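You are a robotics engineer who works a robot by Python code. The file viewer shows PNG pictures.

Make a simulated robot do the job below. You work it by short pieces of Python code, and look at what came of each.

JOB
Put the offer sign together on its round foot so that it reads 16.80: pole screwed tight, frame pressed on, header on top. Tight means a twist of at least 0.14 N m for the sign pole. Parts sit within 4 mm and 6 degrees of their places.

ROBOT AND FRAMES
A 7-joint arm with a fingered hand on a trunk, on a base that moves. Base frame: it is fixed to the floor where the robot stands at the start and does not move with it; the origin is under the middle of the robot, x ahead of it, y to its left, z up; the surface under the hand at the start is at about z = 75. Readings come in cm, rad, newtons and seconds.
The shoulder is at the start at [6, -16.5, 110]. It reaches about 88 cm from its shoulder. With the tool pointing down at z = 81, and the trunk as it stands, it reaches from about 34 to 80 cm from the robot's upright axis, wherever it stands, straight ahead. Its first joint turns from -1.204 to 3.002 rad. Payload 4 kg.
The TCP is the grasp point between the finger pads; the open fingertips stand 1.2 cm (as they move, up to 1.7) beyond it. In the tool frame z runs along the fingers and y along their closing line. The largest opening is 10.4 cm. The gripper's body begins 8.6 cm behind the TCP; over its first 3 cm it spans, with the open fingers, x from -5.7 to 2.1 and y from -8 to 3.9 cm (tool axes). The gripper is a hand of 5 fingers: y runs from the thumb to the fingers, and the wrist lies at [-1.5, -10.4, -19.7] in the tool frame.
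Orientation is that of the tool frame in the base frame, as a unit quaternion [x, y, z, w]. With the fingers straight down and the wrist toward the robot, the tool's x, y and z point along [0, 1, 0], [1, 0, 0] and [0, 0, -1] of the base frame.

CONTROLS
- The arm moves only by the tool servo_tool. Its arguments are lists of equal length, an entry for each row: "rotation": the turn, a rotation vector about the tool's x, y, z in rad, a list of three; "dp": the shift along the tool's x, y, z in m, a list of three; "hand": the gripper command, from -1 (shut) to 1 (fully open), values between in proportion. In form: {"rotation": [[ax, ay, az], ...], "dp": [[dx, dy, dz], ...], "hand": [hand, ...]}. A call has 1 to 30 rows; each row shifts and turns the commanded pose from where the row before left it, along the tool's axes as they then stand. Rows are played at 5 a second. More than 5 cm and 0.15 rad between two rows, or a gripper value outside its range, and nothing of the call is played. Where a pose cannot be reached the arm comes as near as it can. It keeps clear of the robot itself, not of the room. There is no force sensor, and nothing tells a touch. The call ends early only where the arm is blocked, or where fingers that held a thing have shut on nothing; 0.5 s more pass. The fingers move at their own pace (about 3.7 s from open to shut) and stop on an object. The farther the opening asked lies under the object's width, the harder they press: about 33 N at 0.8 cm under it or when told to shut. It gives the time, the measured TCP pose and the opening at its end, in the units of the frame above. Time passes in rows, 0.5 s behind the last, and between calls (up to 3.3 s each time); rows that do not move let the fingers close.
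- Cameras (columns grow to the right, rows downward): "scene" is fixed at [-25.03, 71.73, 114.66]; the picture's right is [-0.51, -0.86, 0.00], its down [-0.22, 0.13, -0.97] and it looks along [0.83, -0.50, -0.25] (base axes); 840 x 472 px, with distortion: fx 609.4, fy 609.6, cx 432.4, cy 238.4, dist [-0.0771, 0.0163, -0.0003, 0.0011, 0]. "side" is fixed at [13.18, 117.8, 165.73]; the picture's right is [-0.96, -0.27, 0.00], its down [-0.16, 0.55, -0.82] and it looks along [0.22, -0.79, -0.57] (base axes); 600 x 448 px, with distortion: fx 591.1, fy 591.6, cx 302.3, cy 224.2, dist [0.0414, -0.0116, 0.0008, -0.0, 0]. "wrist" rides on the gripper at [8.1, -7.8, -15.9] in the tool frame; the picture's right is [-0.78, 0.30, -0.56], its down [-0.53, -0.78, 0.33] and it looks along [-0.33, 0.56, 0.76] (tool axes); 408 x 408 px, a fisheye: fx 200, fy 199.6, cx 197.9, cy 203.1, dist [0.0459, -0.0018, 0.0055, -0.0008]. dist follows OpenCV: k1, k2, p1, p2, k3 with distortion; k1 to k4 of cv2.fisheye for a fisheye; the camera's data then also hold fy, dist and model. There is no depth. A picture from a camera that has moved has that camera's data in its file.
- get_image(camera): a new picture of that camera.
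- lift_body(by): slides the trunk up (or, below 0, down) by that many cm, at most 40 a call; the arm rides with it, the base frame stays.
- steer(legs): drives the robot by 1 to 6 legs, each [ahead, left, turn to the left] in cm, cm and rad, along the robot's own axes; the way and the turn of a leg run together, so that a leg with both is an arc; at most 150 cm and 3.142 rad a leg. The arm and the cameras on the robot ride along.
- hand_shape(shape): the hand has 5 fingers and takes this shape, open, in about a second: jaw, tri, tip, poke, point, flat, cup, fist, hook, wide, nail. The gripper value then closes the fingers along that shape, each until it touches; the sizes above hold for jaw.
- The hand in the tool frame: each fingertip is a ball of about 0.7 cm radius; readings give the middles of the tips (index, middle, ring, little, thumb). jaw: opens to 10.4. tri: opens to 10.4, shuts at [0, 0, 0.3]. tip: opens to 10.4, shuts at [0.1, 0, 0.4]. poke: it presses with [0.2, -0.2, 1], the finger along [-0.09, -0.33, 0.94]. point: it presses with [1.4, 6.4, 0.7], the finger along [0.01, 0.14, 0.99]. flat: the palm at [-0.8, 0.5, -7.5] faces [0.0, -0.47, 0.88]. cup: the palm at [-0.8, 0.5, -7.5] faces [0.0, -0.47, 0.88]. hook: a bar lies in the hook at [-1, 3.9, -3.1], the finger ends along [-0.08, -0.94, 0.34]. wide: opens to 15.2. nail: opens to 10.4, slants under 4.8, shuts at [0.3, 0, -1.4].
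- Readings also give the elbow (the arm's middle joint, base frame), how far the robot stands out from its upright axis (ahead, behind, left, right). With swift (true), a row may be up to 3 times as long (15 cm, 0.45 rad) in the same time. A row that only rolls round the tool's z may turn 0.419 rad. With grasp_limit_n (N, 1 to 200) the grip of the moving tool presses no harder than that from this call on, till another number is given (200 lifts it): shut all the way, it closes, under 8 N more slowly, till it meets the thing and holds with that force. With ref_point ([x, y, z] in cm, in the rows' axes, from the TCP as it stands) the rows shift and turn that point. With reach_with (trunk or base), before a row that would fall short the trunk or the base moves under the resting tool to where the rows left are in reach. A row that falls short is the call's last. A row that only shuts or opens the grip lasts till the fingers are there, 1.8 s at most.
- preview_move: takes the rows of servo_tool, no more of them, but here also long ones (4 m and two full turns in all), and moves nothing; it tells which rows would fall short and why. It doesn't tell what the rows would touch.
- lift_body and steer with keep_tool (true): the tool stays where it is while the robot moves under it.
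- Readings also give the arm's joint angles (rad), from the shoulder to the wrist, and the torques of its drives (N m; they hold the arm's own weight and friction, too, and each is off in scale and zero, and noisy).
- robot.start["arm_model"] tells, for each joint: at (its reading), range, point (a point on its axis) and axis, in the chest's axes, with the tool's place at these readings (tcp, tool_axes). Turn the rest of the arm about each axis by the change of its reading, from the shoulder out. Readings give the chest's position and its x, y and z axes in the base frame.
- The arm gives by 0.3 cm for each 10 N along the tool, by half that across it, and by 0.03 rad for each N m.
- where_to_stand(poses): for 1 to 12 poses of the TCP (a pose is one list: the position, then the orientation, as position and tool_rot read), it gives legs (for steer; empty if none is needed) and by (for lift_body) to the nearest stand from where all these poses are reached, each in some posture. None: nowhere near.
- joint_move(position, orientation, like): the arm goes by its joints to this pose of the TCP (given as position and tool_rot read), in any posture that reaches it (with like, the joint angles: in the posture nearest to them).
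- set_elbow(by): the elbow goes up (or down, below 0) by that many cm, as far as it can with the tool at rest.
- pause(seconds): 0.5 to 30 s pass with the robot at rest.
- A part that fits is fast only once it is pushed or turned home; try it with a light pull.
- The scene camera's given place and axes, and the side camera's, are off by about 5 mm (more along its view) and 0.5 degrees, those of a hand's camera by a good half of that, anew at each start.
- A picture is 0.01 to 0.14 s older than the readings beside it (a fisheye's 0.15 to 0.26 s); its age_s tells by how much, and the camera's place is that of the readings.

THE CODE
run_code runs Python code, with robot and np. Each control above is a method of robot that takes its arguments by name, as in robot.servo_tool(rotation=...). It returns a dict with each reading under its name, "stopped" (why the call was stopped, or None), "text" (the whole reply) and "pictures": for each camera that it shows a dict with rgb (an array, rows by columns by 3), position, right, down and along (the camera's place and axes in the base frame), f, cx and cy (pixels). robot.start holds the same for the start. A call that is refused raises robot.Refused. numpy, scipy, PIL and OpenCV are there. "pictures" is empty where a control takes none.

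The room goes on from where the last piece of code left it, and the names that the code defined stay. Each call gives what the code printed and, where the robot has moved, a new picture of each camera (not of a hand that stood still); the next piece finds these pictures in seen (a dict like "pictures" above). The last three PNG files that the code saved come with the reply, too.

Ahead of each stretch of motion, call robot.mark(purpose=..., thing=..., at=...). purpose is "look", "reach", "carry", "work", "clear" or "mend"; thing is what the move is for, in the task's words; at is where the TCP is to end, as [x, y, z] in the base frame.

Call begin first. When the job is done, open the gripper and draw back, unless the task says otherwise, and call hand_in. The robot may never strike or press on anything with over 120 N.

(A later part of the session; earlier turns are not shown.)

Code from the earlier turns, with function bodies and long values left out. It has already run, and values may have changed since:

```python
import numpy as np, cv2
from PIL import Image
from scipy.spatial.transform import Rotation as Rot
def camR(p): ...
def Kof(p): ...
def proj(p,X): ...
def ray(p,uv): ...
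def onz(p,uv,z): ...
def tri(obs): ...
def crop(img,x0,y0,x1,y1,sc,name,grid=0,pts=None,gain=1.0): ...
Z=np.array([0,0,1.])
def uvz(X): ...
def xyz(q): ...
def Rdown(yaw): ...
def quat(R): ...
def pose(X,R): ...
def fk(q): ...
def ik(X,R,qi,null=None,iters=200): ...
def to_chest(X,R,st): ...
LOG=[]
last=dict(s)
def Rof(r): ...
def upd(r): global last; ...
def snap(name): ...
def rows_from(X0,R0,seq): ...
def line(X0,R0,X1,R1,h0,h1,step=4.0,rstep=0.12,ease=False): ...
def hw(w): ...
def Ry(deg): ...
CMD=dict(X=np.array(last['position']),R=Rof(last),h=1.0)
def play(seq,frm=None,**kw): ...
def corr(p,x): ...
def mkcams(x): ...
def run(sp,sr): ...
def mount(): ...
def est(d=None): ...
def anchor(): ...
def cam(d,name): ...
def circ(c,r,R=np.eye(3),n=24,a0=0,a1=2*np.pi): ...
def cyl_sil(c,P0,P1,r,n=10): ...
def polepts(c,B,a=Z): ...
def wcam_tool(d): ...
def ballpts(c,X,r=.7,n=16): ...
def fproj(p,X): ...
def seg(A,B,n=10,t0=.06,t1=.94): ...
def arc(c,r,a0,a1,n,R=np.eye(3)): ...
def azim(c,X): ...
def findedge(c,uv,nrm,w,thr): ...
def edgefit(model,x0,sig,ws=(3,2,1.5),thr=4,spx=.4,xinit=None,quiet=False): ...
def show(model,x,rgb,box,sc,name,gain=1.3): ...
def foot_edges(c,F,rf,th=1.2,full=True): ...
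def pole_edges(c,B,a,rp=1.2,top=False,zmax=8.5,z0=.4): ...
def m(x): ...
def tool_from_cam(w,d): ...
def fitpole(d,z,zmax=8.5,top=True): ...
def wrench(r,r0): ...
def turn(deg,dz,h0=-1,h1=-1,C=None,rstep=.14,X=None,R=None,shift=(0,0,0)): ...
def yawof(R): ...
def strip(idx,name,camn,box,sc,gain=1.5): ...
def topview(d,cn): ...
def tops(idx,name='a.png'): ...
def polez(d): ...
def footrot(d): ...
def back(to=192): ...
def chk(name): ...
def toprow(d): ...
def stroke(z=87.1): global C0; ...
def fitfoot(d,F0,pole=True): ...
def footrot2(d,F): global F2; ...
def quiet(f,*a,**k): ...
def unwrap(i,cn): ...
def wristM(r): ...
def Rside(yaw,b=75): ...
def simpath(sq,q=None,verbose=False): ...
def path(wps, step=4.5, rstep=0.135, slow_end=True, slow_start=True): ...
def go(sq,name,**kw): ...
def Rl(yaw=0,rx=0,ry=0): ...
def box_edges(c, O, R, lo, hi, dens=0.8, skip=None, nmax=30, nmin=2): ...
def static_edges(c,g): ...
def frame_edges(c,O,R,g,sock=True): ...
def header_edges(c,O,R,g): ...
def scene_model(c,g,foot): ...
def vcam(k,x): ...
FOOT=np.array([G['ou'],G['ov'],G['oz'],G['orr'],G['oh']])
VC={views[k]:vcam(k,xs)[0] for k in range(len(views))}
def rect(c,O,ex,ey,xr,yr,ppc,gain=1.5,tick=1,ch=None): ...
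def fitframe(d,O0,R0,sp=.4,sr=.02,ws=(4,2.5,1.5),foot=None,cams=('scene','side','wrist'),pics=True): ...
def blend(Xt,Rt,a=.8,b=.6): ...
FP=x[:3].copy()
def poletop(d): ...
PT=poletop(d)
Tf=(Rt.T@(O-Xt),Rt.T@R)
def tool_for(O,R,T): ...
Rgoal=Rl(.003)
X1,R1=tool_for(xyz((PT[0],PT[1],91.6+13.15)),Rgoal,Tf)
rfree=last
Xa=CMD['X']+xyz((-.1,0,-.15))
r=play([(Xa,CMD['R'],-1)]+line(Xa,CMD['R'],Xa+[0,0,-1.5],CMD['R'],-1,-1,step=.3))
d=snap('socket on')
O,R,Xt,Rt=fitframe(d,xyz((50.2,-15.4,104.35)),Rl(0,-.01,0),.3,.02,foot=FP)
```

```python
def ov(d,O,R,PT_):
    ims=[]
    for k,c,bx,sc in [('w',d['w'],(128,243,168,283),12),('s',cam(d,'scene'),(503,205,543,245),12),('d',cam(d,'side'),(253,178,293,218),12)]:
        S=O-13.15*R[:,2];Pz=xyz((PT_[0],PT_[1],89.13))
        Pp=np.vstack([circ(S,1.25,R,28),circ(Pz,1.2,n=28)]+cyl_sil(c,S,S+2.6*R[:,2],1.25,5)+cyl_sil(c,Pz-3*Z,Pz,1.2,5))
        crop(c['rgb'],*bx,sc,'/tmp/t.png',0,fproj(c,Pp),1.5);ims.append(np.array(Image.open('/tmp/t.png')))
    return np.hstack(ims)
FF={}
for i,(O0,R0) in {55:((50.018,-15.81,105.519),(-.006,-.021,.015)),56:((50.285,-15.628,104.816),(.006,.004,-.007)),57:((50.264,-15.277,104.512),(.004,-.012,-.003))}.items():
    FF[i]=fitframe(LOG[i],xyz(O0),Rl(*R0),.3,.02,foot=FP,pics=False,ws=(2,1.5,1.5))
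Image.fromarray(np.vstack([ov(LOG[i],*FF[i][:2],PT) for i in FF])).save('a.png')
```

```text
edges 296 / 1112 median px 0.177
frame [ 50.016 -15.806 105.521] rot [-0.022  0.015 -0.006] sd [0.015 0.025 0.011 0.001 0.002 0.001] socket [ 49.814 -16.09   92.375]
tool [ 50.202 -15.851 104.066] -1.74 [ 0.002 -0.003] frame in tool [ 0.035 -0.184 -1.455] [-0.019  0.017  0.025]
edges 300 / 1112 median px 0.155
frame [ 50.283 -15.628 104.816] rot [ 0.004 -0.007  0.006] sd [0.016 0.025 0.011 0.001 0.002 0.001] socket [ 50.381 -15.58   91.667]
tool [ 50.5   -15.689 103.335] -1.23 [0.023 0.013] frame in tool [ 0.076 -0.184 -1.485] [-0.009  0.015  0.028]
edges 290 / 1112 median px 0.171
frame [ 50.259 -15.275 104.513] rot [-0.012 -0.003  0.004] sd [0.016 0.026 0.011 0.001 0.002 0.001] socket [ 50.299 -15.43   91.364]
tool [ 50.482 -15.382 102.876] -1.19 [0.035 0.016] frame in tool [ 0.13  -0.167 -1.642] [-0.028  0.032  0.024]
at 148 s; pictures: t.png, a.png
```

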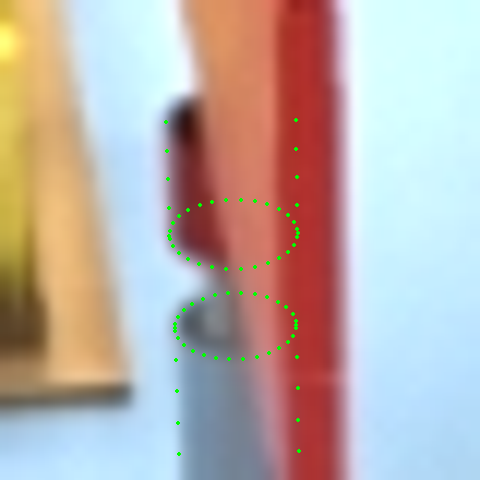

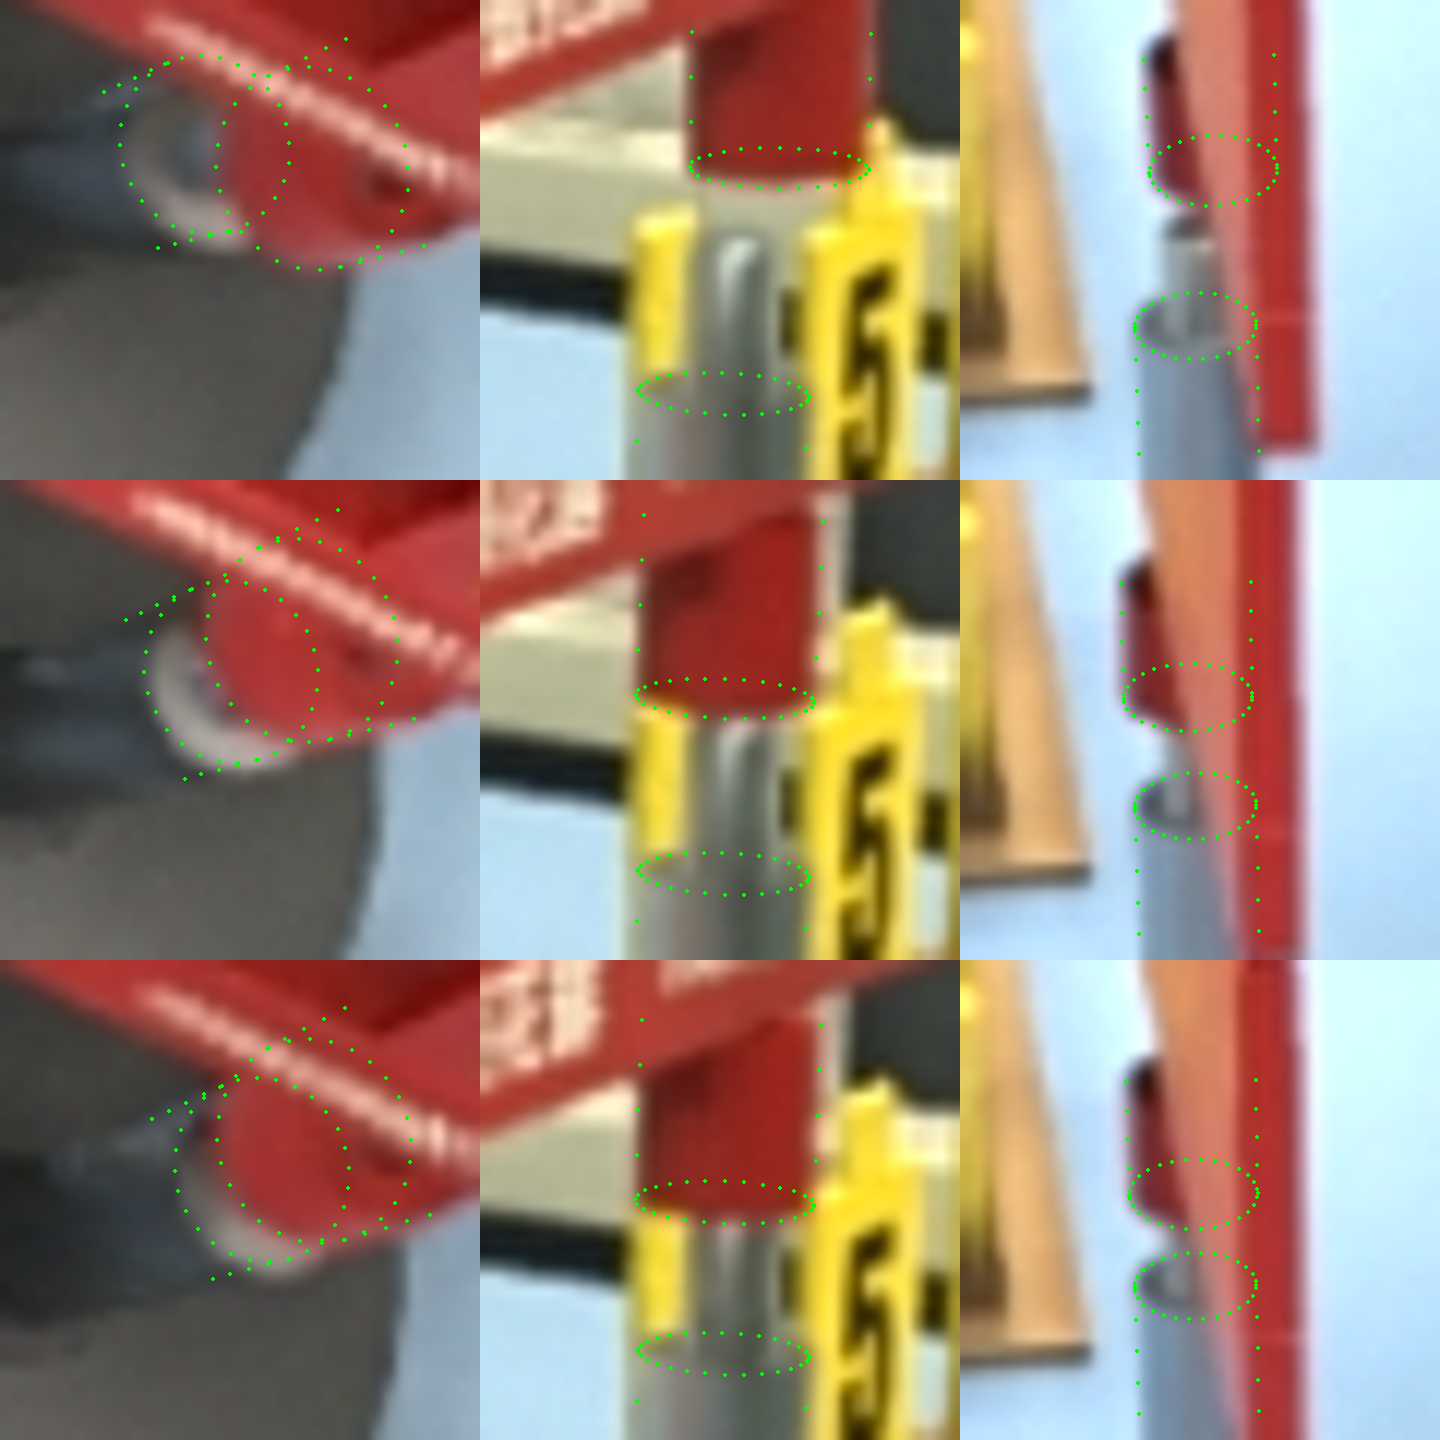

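```python
robot.mark(purpose='mend',thing='frame',at=xyz((50.4,-15.7,103.1)).tolist())
PT=np.array([50.25,-15.64])
Xa=CMD['X']+xyz((0,0,1.35));Xb=Xa+xyz((-.03,-.15,.2))
r=play(line(CMD['X'],CMD['R'],Xa,CMD['R'],-1,-1,step=.7)+[(Xb,CMD['R'],-1)]);d=snap('eased');print(wrench(r,rfree))
O,R,Xt,Rt=fitframe(d,xyz((50.2,-15.65,104.65)),Rl(.004,-.01,0),.3,.02,foot=FP,pics=False)
Image.fromarray(ov(d,O,R,PT)).save('a.png')
```

```text
t 148.5 stop None uvz [ 50.42 -15.57 103.11] yaw -1.1 zaxis [ 0.022  0.014 -1.   ] w 0.26
   err uvz [ 0.05  0.16 -0.08] rot [-0.005 -0.005  0.003] q [1.058, 1.23, -0.969, 2.393, 0.951, -1.449, 1.094] tau [10.28, 3.1, 10.15, -0.48, -0.7, 0.51, 0.15] chest z 121.99
snap 58 eased
[ 0.39 -0.22  1.36  0.01  0.18  0.06]
edges 295 / 1112 median px 0.18
frame [ 50.418 -15.74  104.753] rot [-0.022  0.015 -0.013] sd [0.015 0.025 0.011 0.001 0.002 0.001] socket [ 50.223 -16.033  91.607]
tool [ 50.648 -15.654 103.101] -1.24 [0.018 0.014] frame in tool [-0.066 -0.199 -1.656] [-0.037  0.032  0.009]
at 148 s; pictures: scene, wrist, side, t.png, a.png
```

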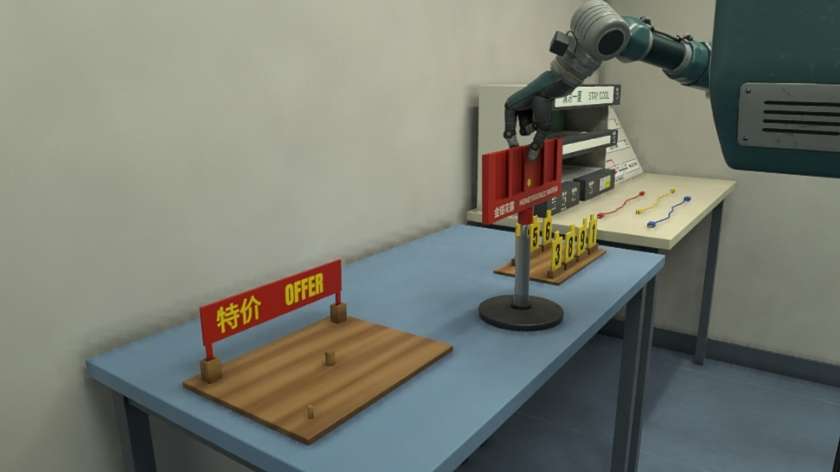

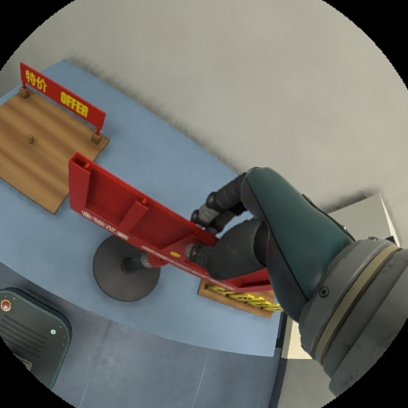

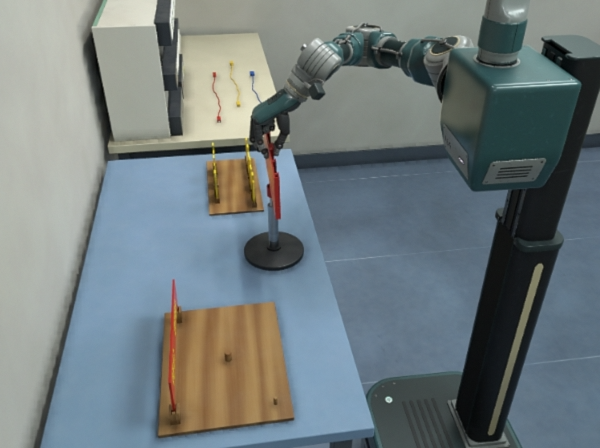

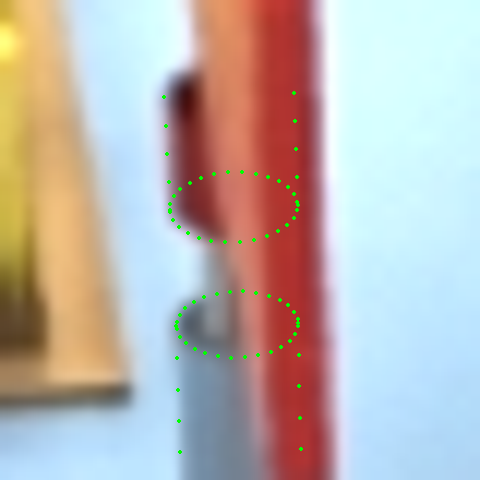

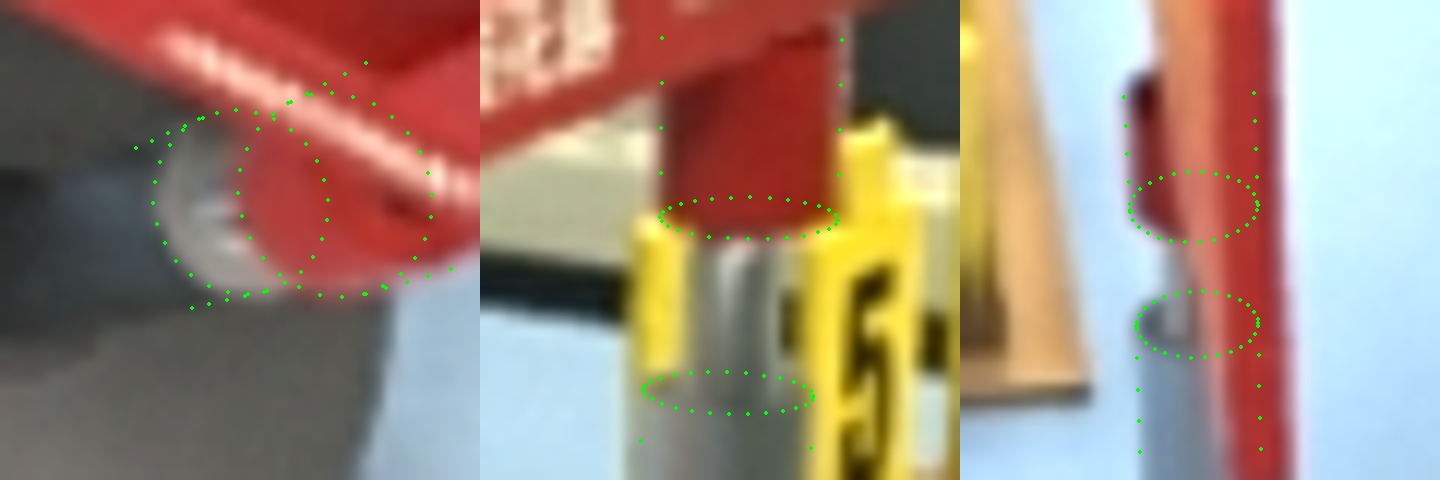

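```python
for k in range(2):
    upd(robot.pause(seconds=.6));d=snap('wait')
    O,R,Xt,Rt=fitframe(d,O,R,.3,.02,foot=FP,pics=False)
Image.fromarray(ov(d,O,R,PT)).save('a.png')
```

```text
t 149.1 stop None uvz [ 50.45 -15.55 103.14] yaw -1.1 zaxis [ 0.022  0.014 -1.   ] w 0.26
snap 59 wait
edges 295 / 1112 median px 0.193
frame [ 50.448 -15.704 104.797] rot [-0.02   0.015 -0.013] sd [0.015 0.025 0.011 0.001 0.002 0.001] socket [ 50.248 -15.97   91.651]
tool [ 50.587 -15.684 103.31 ] -1.23 [0.021 0.014] frame in tool [-0.001 -0.108 -1.49 ] [-0.035  0.036  0.008]
t 149.7 stop None uvz [ 50.46 -15.55 103.14] yaw -1.1 zaxis [ 0.022  0.014 -1.   ] w 0.26
snap 60 wait
edges 298 / 1112 median px 0.187
frame [ 50.469 -15.7   104.788] rot [-0.021  0.017 -0.013] sd [0.015 0.025 0.011 0.001 0.002 0.001] socket [ 50.249 -15.97   91.643]
tool [ 50.603 -15.672 103.305] -1.23 [0.021 0.015] frame in tool [-0.008 -0.103 -1.485] [-0.036  0.037  0.008]
at 150 s; pictures: scene, wrist, side, t.png, a.png
```

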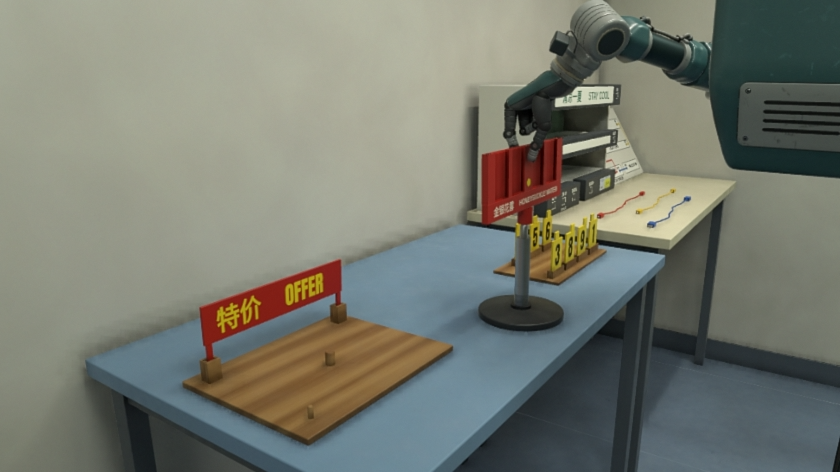

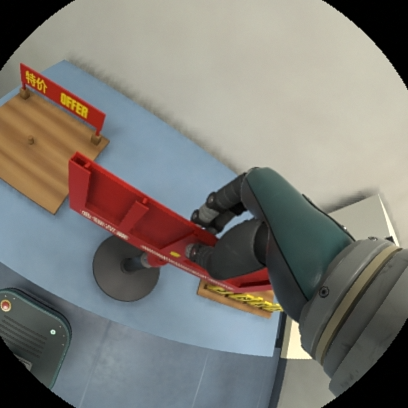

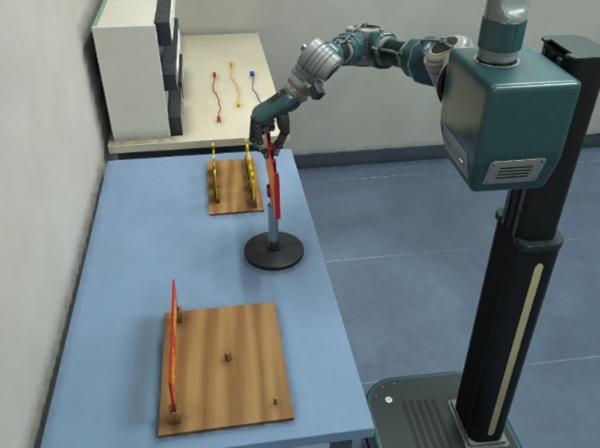

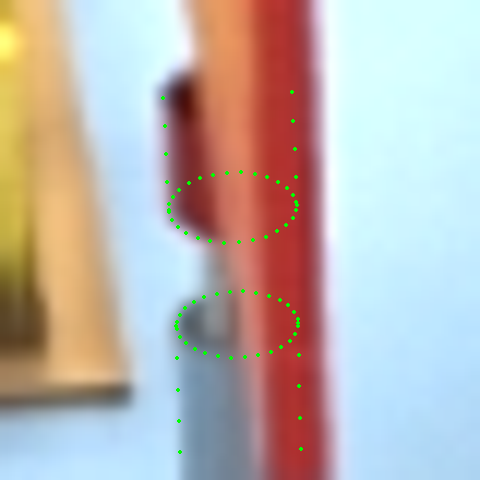

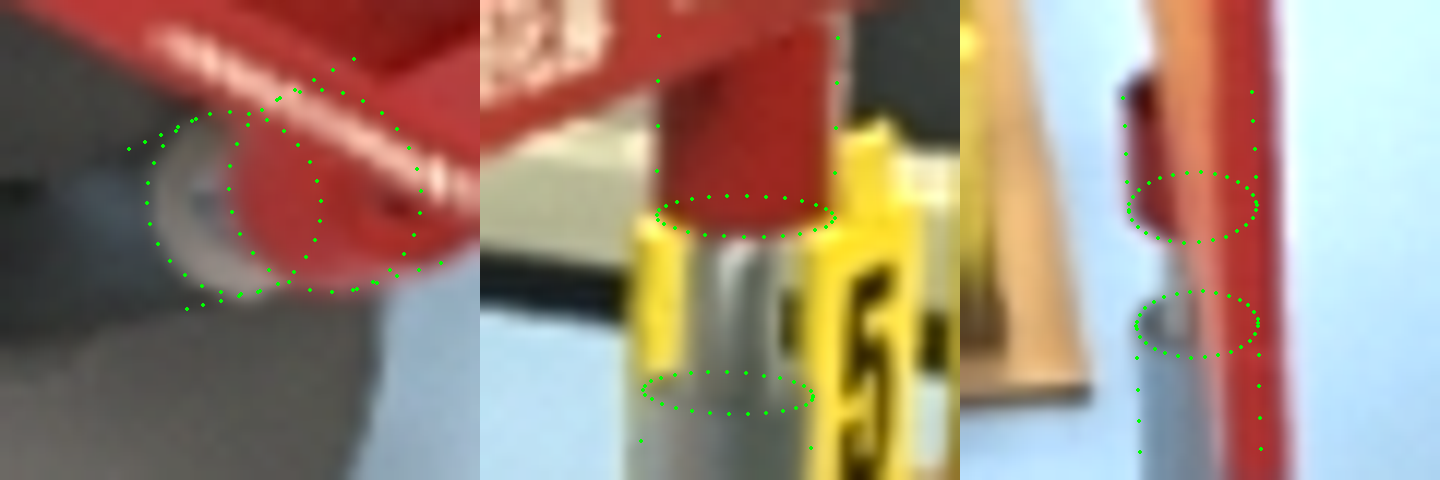

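```python
def delta_move(P_now,R_now,P_goal,R_goal,gain=1.):
    Q=Rot.from_rotvec(gain*Rot.from_matrix(R_goal@R_now.T).as_rotvec()).as_matrix()
    return CMD['X']+(P_goal+Q@(Xt-P_now))-Xt,Q@CMD['R']
def settle(sq): return sq+[sq[-1]]
X1,R1=delta_move(O-13.15*R[:,2],R,xyz((50.25,-15.63,91.52)),Rl(.003,-.004,.003))
r=play(settle(line(CMD['X'],CMD['R'],X1,R1,-1,-1,step=.3,rstep=.015)));d=snap('socket at spigot')
O,R,Xt,Rt=fitframe(d,xyz((50.28,-15.6,104.67)),Rl(.003),.3,.02,foot=FP,pics=False)
Image.fromarray(ov(d,O,R,PT)).save('a.png')
```

```text
t 150.3 stop None uvz [ 50.41 -15.58 103.1 ] yaw -0.39 zaxis [ 0.034  0.031 -0.999] w 0.26
   err uvz [0.19 0.01 0.02] rot [-0.004 -0.004 -0.001] q [1.042, 1.255, -0.965, 2.403, 0.948, -1.405, 1.093] tau [9.3, 3.97, 10.03, -0.34, -0.68, 0.67, 0.11] chest z 122.01
snap 61 socket at spigot
edges 291 / 1112 median px 0.171
frame [ 50.216 -15.634 104.662] rot [-0.004 -0.001  0.   ] sd [0.016 0.025 0.011 0.001 0.002 0.001] socket [ 50.232 -15.683  91.512]
tool [ 50.363 -15.572 103.179] -0.7 [0.026 0.027] frame in tool [-0.022 -0.108 -1.488] [-0.031  0.025  0.012]
at 150 s; pictures: scene, wrist, side, t.png, a.png
```

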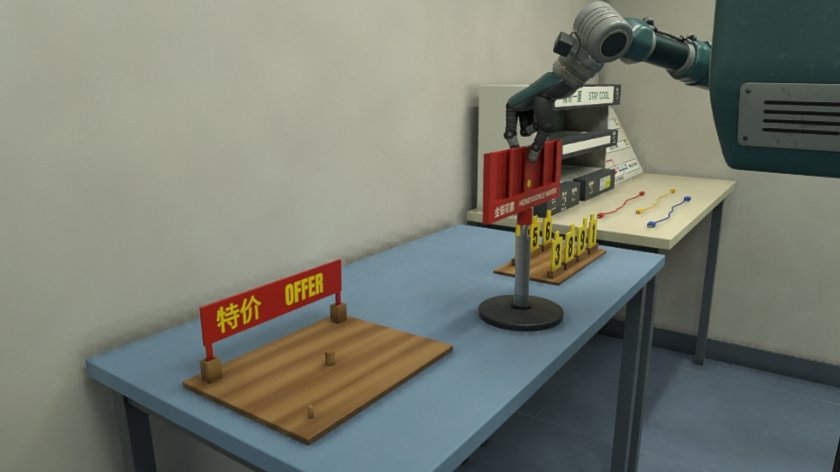

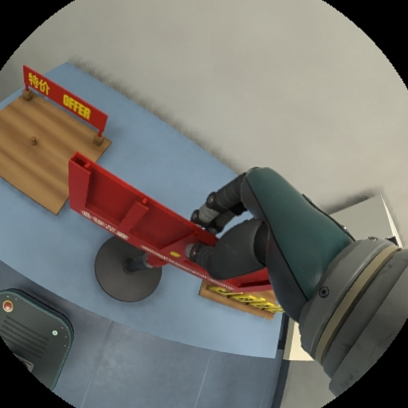

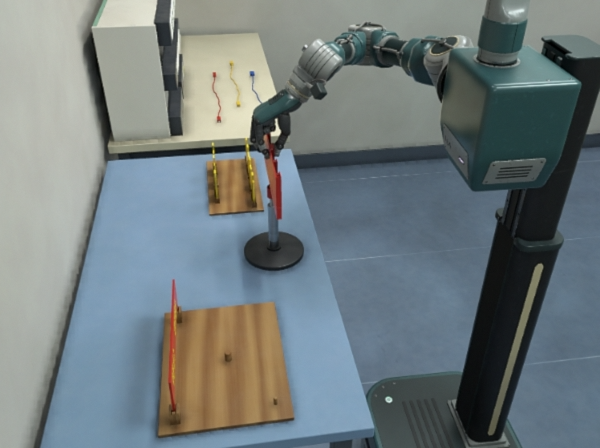

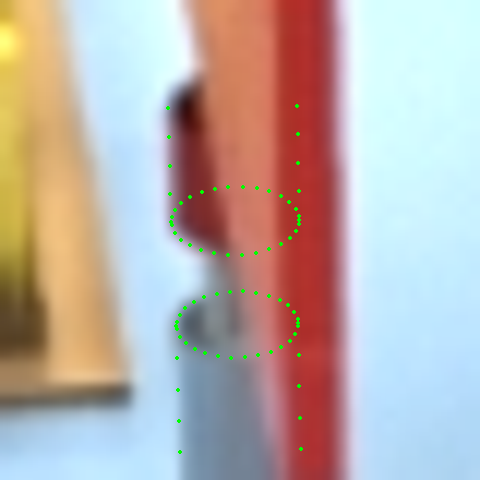

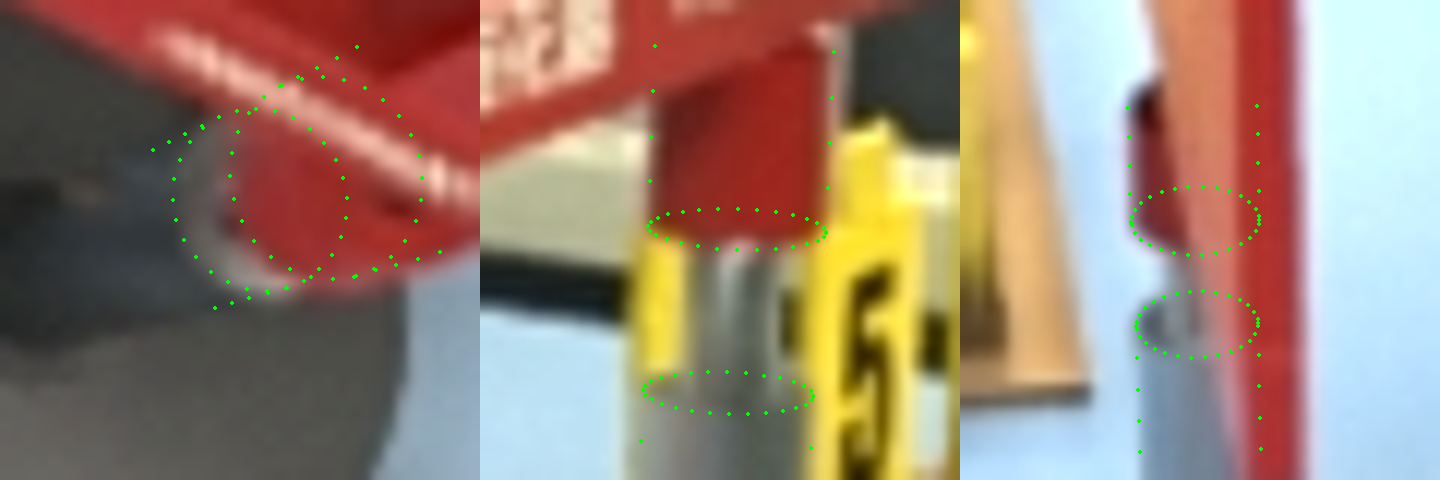

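```python
robot.mark(purpose='work',thing='frame',at=xyz((50.35,-15.57,100.8)).tolist())
rfree=last
def refit(d,pics=False):
    global O,R,Xt,Rt
    Xe,Re=est(d);Xp,Rp=est(LOG[-2])
    O,R,Xt,Rt=fitframe(d,O+Xe-Xp,R,.3,.02,foot=FP,pics=pics,ws=(5,3,2,1.5))
Xa=CMD['X']+xyz((.03,.02,-.05))
r=play([(Xa,CMD['R'],-1)]+line(Xa,CMD['R'],Xa+[0,0,-.5],CMD['R'],-1,-1,step=.13));d=snap('socket on');print(wrench(r,rfree),r['fingertips'])
refit(d);Image.fromarray(ov(d,O,R,PT)).save('a.png')
```

```text
t 151.6 stop None uvz [ 50.25 -15.47 102.49] yaw -0.45 zaxis [ 0.03   0.031 -0.999] w 0.26
   err uvz [ 0.    0.1  -0.04] rot [-0.005  0.    -0.002] q [1.026, 1.255, -0.974, 2.407, 0.929, -1.395, 1.1] tau [8.97, 4.08, 9.75, -0.19, -0.63, 0.67, 0.16] chest z 122.01
snap 62 socket on
[-0.43 -0.01 -0.92  0.07 -0.14 -0.03] [[0.79, 0.79, 0.37], [-0.99, 0.83, 0.42], [-2.5, -0.53, -6.53], [-3.68, -0.48, -7.03], [-0.06, -1.25, 0.37]]
edges 296 / 1112 median px 0.164
frame [ 50.117 -15.581 104.049] rot [-0.012 -0.006 -0.001] sd [0.016 0.025 0.011 0.001 0.002 0.001] socket [ 50.196 -15.734  90.9  ]
tool [ 50.249 -15.583 102.638] -0.47 [0.034 0.03 ] frame in tool [ 0.044 -0.084 -1.414] [-0.042  0.028  0.007]
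at 152 s; pictures: scene, wrist, side, t.png, a.png
```

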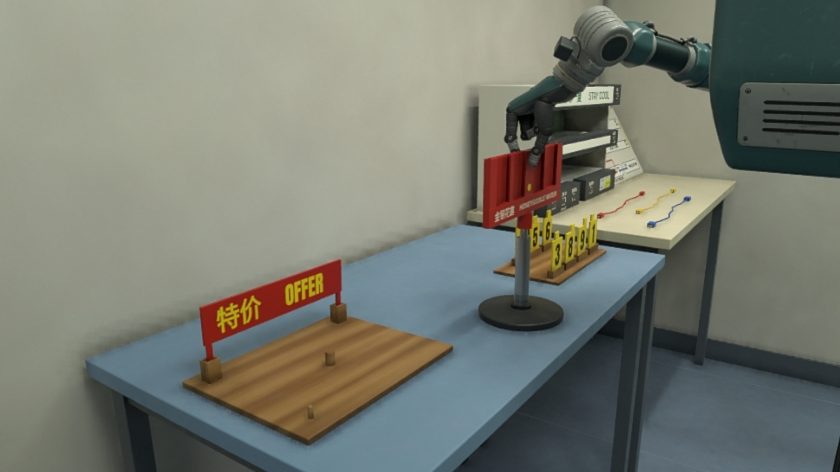

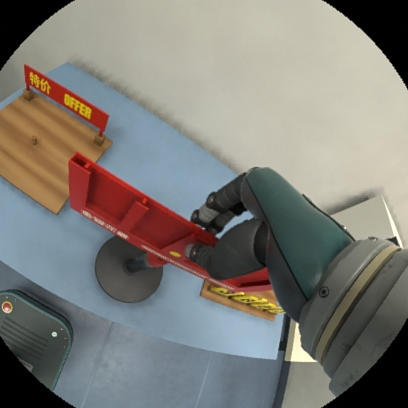

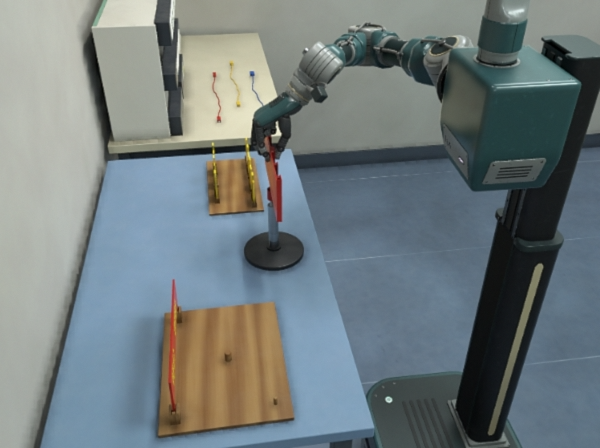

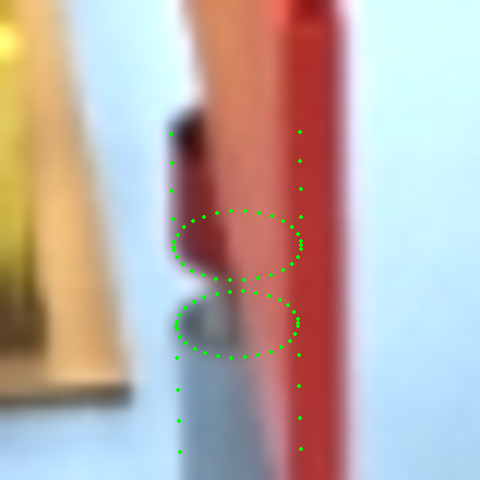

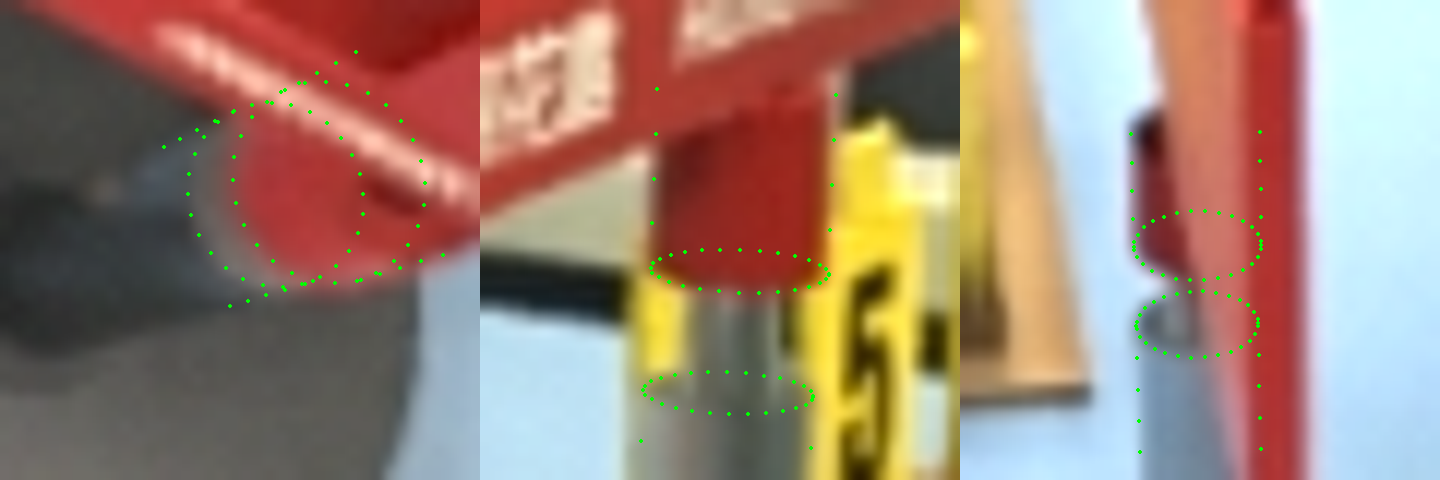

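```python
r=play(settle(line(CMD['X'],CMD['R'],CMD['X']+xyz((.12,-.06,-2.0)),CMD['R'],-1,-1,step=.3)));d=snap('frame down');print(wrench(r,rfree),r['fingertips'])
refit(d);Image.fromarray(ov(d,O,R,PT)).save('a.png')
```

```text
t 153.3 stop None uvz [ 50.53 -15.58 100.76] yaw -0.39 zaxis [ 0.034  0.031 -0.999] w 0.26
   err uvz [0.17 0.05 0.23] rot [-0.004 -0.004 -0.001] q [0.983, 1.253, -0.997, 2.395, 0.869, -1.356, 1.108] tau [7.07, 3.72, 7.18, -1.16, -0.37, 0.64, 0.08] chest z 121.85
snap 63 frame down
[ 2.57  0.51 -8.73  0.14 -0.17  0.09] [[0.79, 0.79, 0.37], [-0.99, 0.83, 0.42], [-2.5, -0.53, -6.53], [-3.68, -0.48, -7.03], [-0.07, -1.17, 0.23]]
edges 283 / 1112 median px 0.172
frame [ 50.291 -15.623 102.346] rot [-0.004  0.002 -0.002] sd [0.016 0.025 0.012 0.001 0.002 0.001] socket [ 50.269 -15.682  89.196]
tool [ 50.465 -15.571 100.829] -0.46 [0.035 0.031] frame in tool [-0.006 -0.121 -1.523] [-0.035  0.036  0.006]
at 153 s; pictures: scene, wrist, side, t.png, a.png
```

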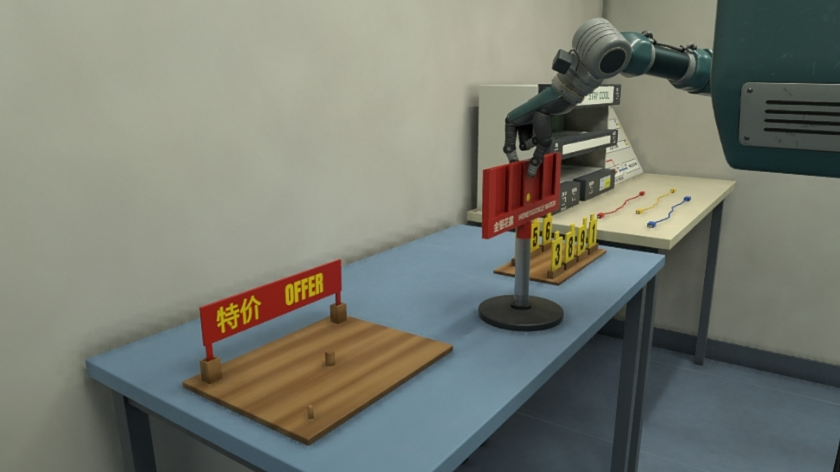

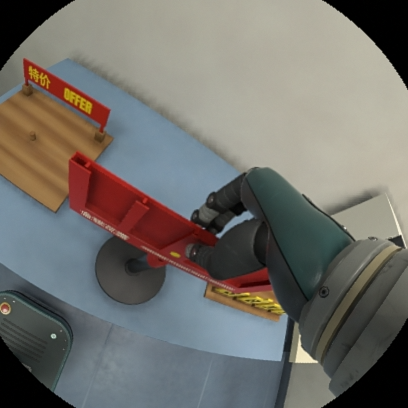

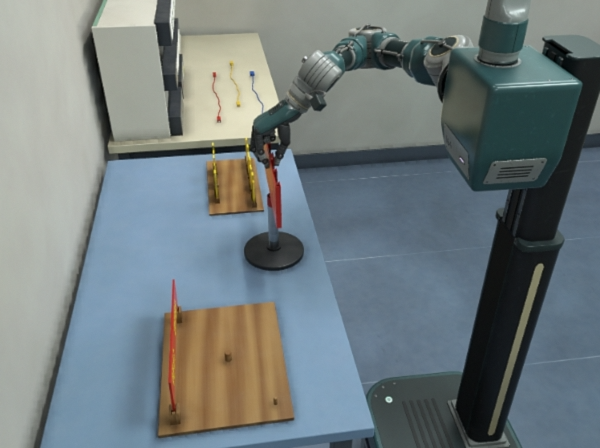

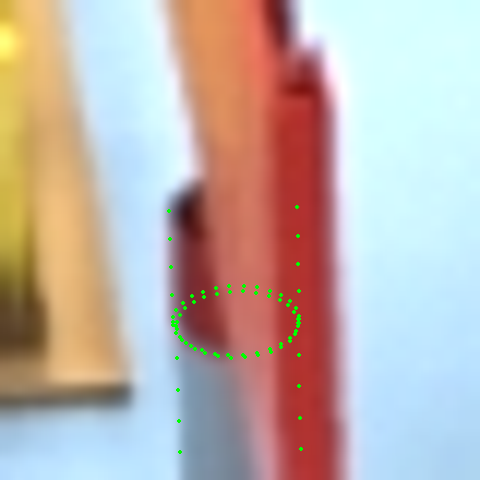

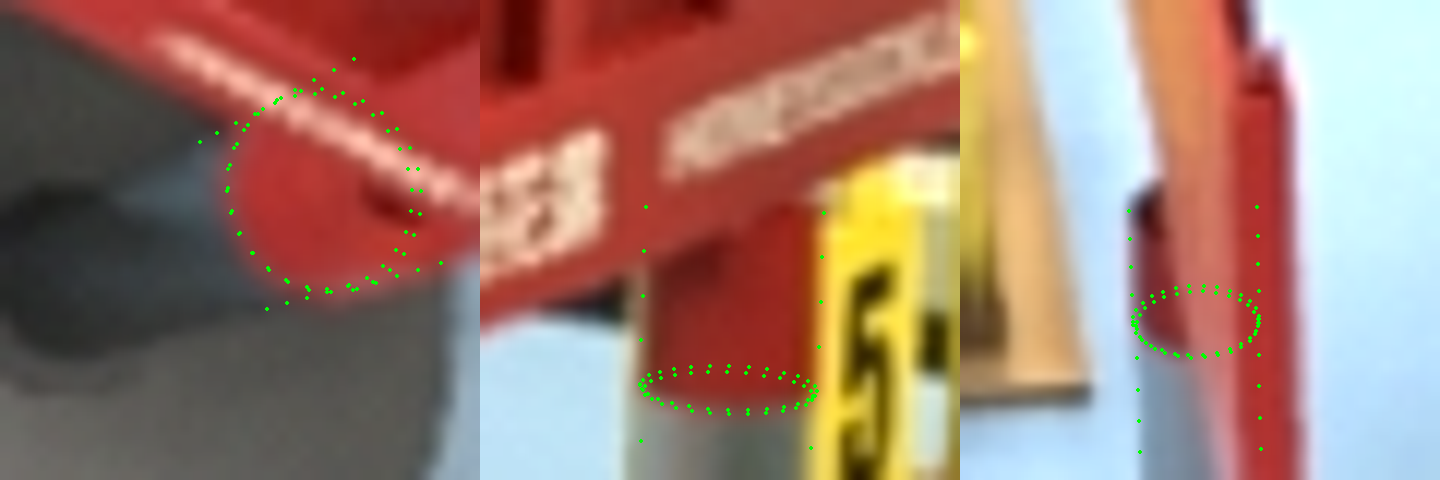

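```python
Xn=CMD['X']+[0,0,.3]
r=play(settle(line(CMD['X'],CMD['R'],CMD['X']+xyz((0,-.04,-1.0)),CMD['R'],-1,-1,step=.3)));d=snap('frame pressed');print(wrench(r,rfree),r['fingertips'])
refit(d);zp=O[2]
r=play(settle(line(CMD['X'],CMD['R'],Xn+[0,0,zp-102.346+.3],CMD['R'],-1,-1,step=.4)));d=snap('frame pulled');print(wrench(r,rfree),r['fingertips'])
refit(d);Image.fromarray(ov(d,O,R,PT)).save('a.png')
```

```text
t 154.4 stop None uvz [ 50.42 -15.51 100.66] yaw -0.41 zaxis [ 0.047  0.035 -0.998] w 0.26
   err uvz [0.06 0.16 1.13] rot [-0.001 -0.017 -0.001] q [0.97, 1.26, -0.997, 2.396, 0.852, -1.337, 1.114] tau [0.57, 3.21, -1.11, -1.7, 1.01, -0.34, -0.02] chest z 122.08
snap 64 frame pressed
[  2.93   2.39 -30.44  -0.01  -0.84  -0.13] [[0.79, 0.79, 0.37], [-0.99, 0.83, 0.42], [-2.5, -0.53, -6.53], [-3.68, -0.48, -7.03], [-0.07, -1.17, 0.23]]
edges 282 / 1112 median px 0.15
frame [ 50.244 -15.65  102.315] rot [-0.001 -0.002 -0.002] sd [0.016 0.025 0.012 0.001 0.002 0.001] socket [ 50.269 -15.661  89.165]
tool [ 50.447 -15.573 100.683] -0.44 [0.046 0.031] frame in tool [-0.028 -0.127 -1.641] [-0.032  0.044  0.005]
t 155.4 stop None uvz [ 50.45 -15.68 100.76] yaw -0.45 zaxis [ 0.031  0.034 -0.999] w 0.26
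   err uvz [ 0.09 -0.05 -0.34] rot [-0.002 -0.001 -0.002] q [0.981, 1.257, -0.99, 2.402, 0.878, -1.361, 1.11] tau [9.83, 3.51, 11.2, 1.25, -0.58, 1.07, 0.29] chest z 121.81
snap 65 frame pulled
[-3.06  1.69  3.47  0.02 -0.32 -0.15] [[0.79, 0.79, 0.37], [-1.13, 0.85, 0.41], [-2.5, -0.53, -6.53], [-3.68, -0.48, -7.03], [-0.07, -1.17, 0.23]]
edges 277 / 1112 median px 0.169
frame [ 50.259 -15.673 102.336] rot [-0.002  0.001 -0.001] sd [0.016 0.026 0.012 0.001 0.002 0.001] socket [ 50.243 -15.7    89.186]
tool [ 50.456 -15.578 100.781] -0.51 [0.032 0.033] frame in tool [-0.044 -0.146 -1.563] [-0.036  0.033  0.007]
at 155 s; pictures: scene, wrist, side, t.png, a.png
```

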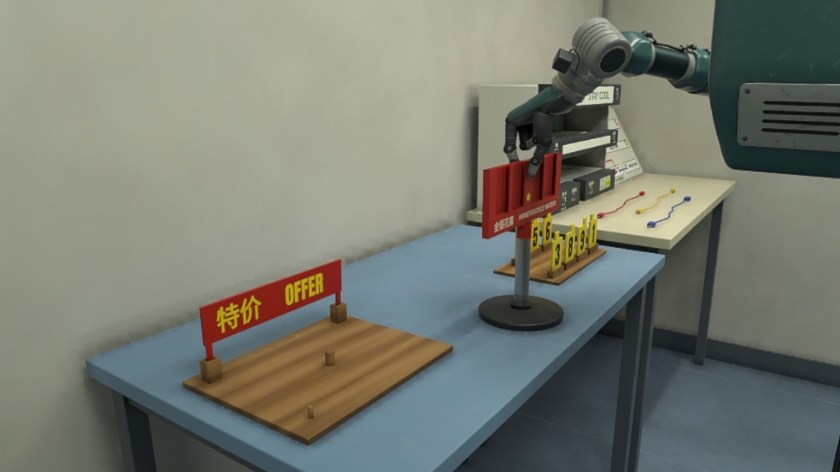

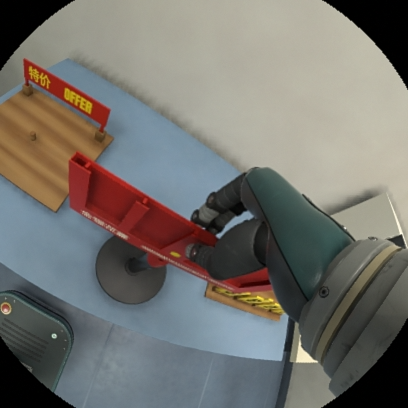

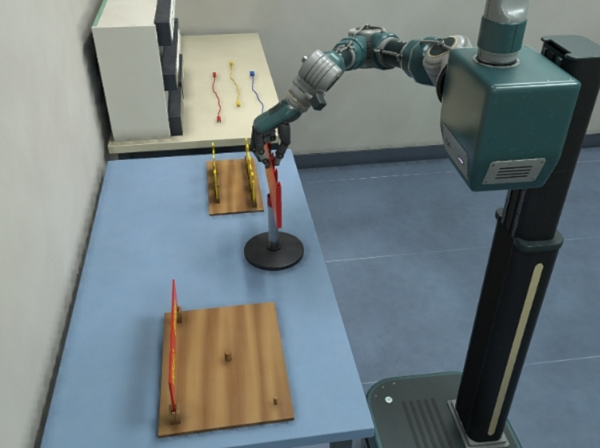

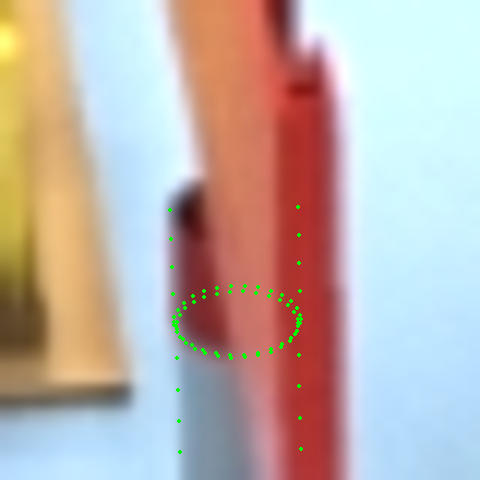

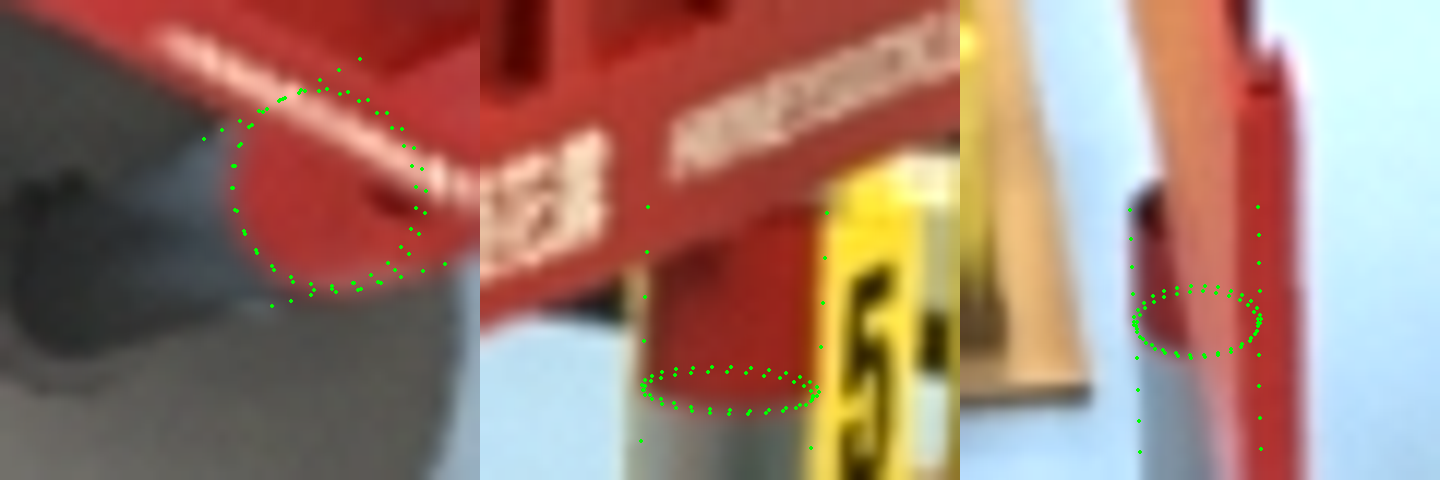

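```python
FO2,FR2=O.copy(),R.copy()
RS=Rl(.0065)
rowsI=[]
for u0 in (53.55,63.55):
    for v in [(0,'scene'),(0,'wrist'),(51,'wrist')]:
        rowsI.append(rect(VC[v],xyz((u0,-49.4,75.52)),-RS[:,1],-RS[:,2],(-16,16),(-11,1),38,gain=1.2))
Image.fromarray(np.vstack(rowsI[:3])).save('a.png');Image.fromarray(np.vstack(rowsI[3:])).save('b.png')
```

```text
at 155 s; pictures: a.png, b.png
```

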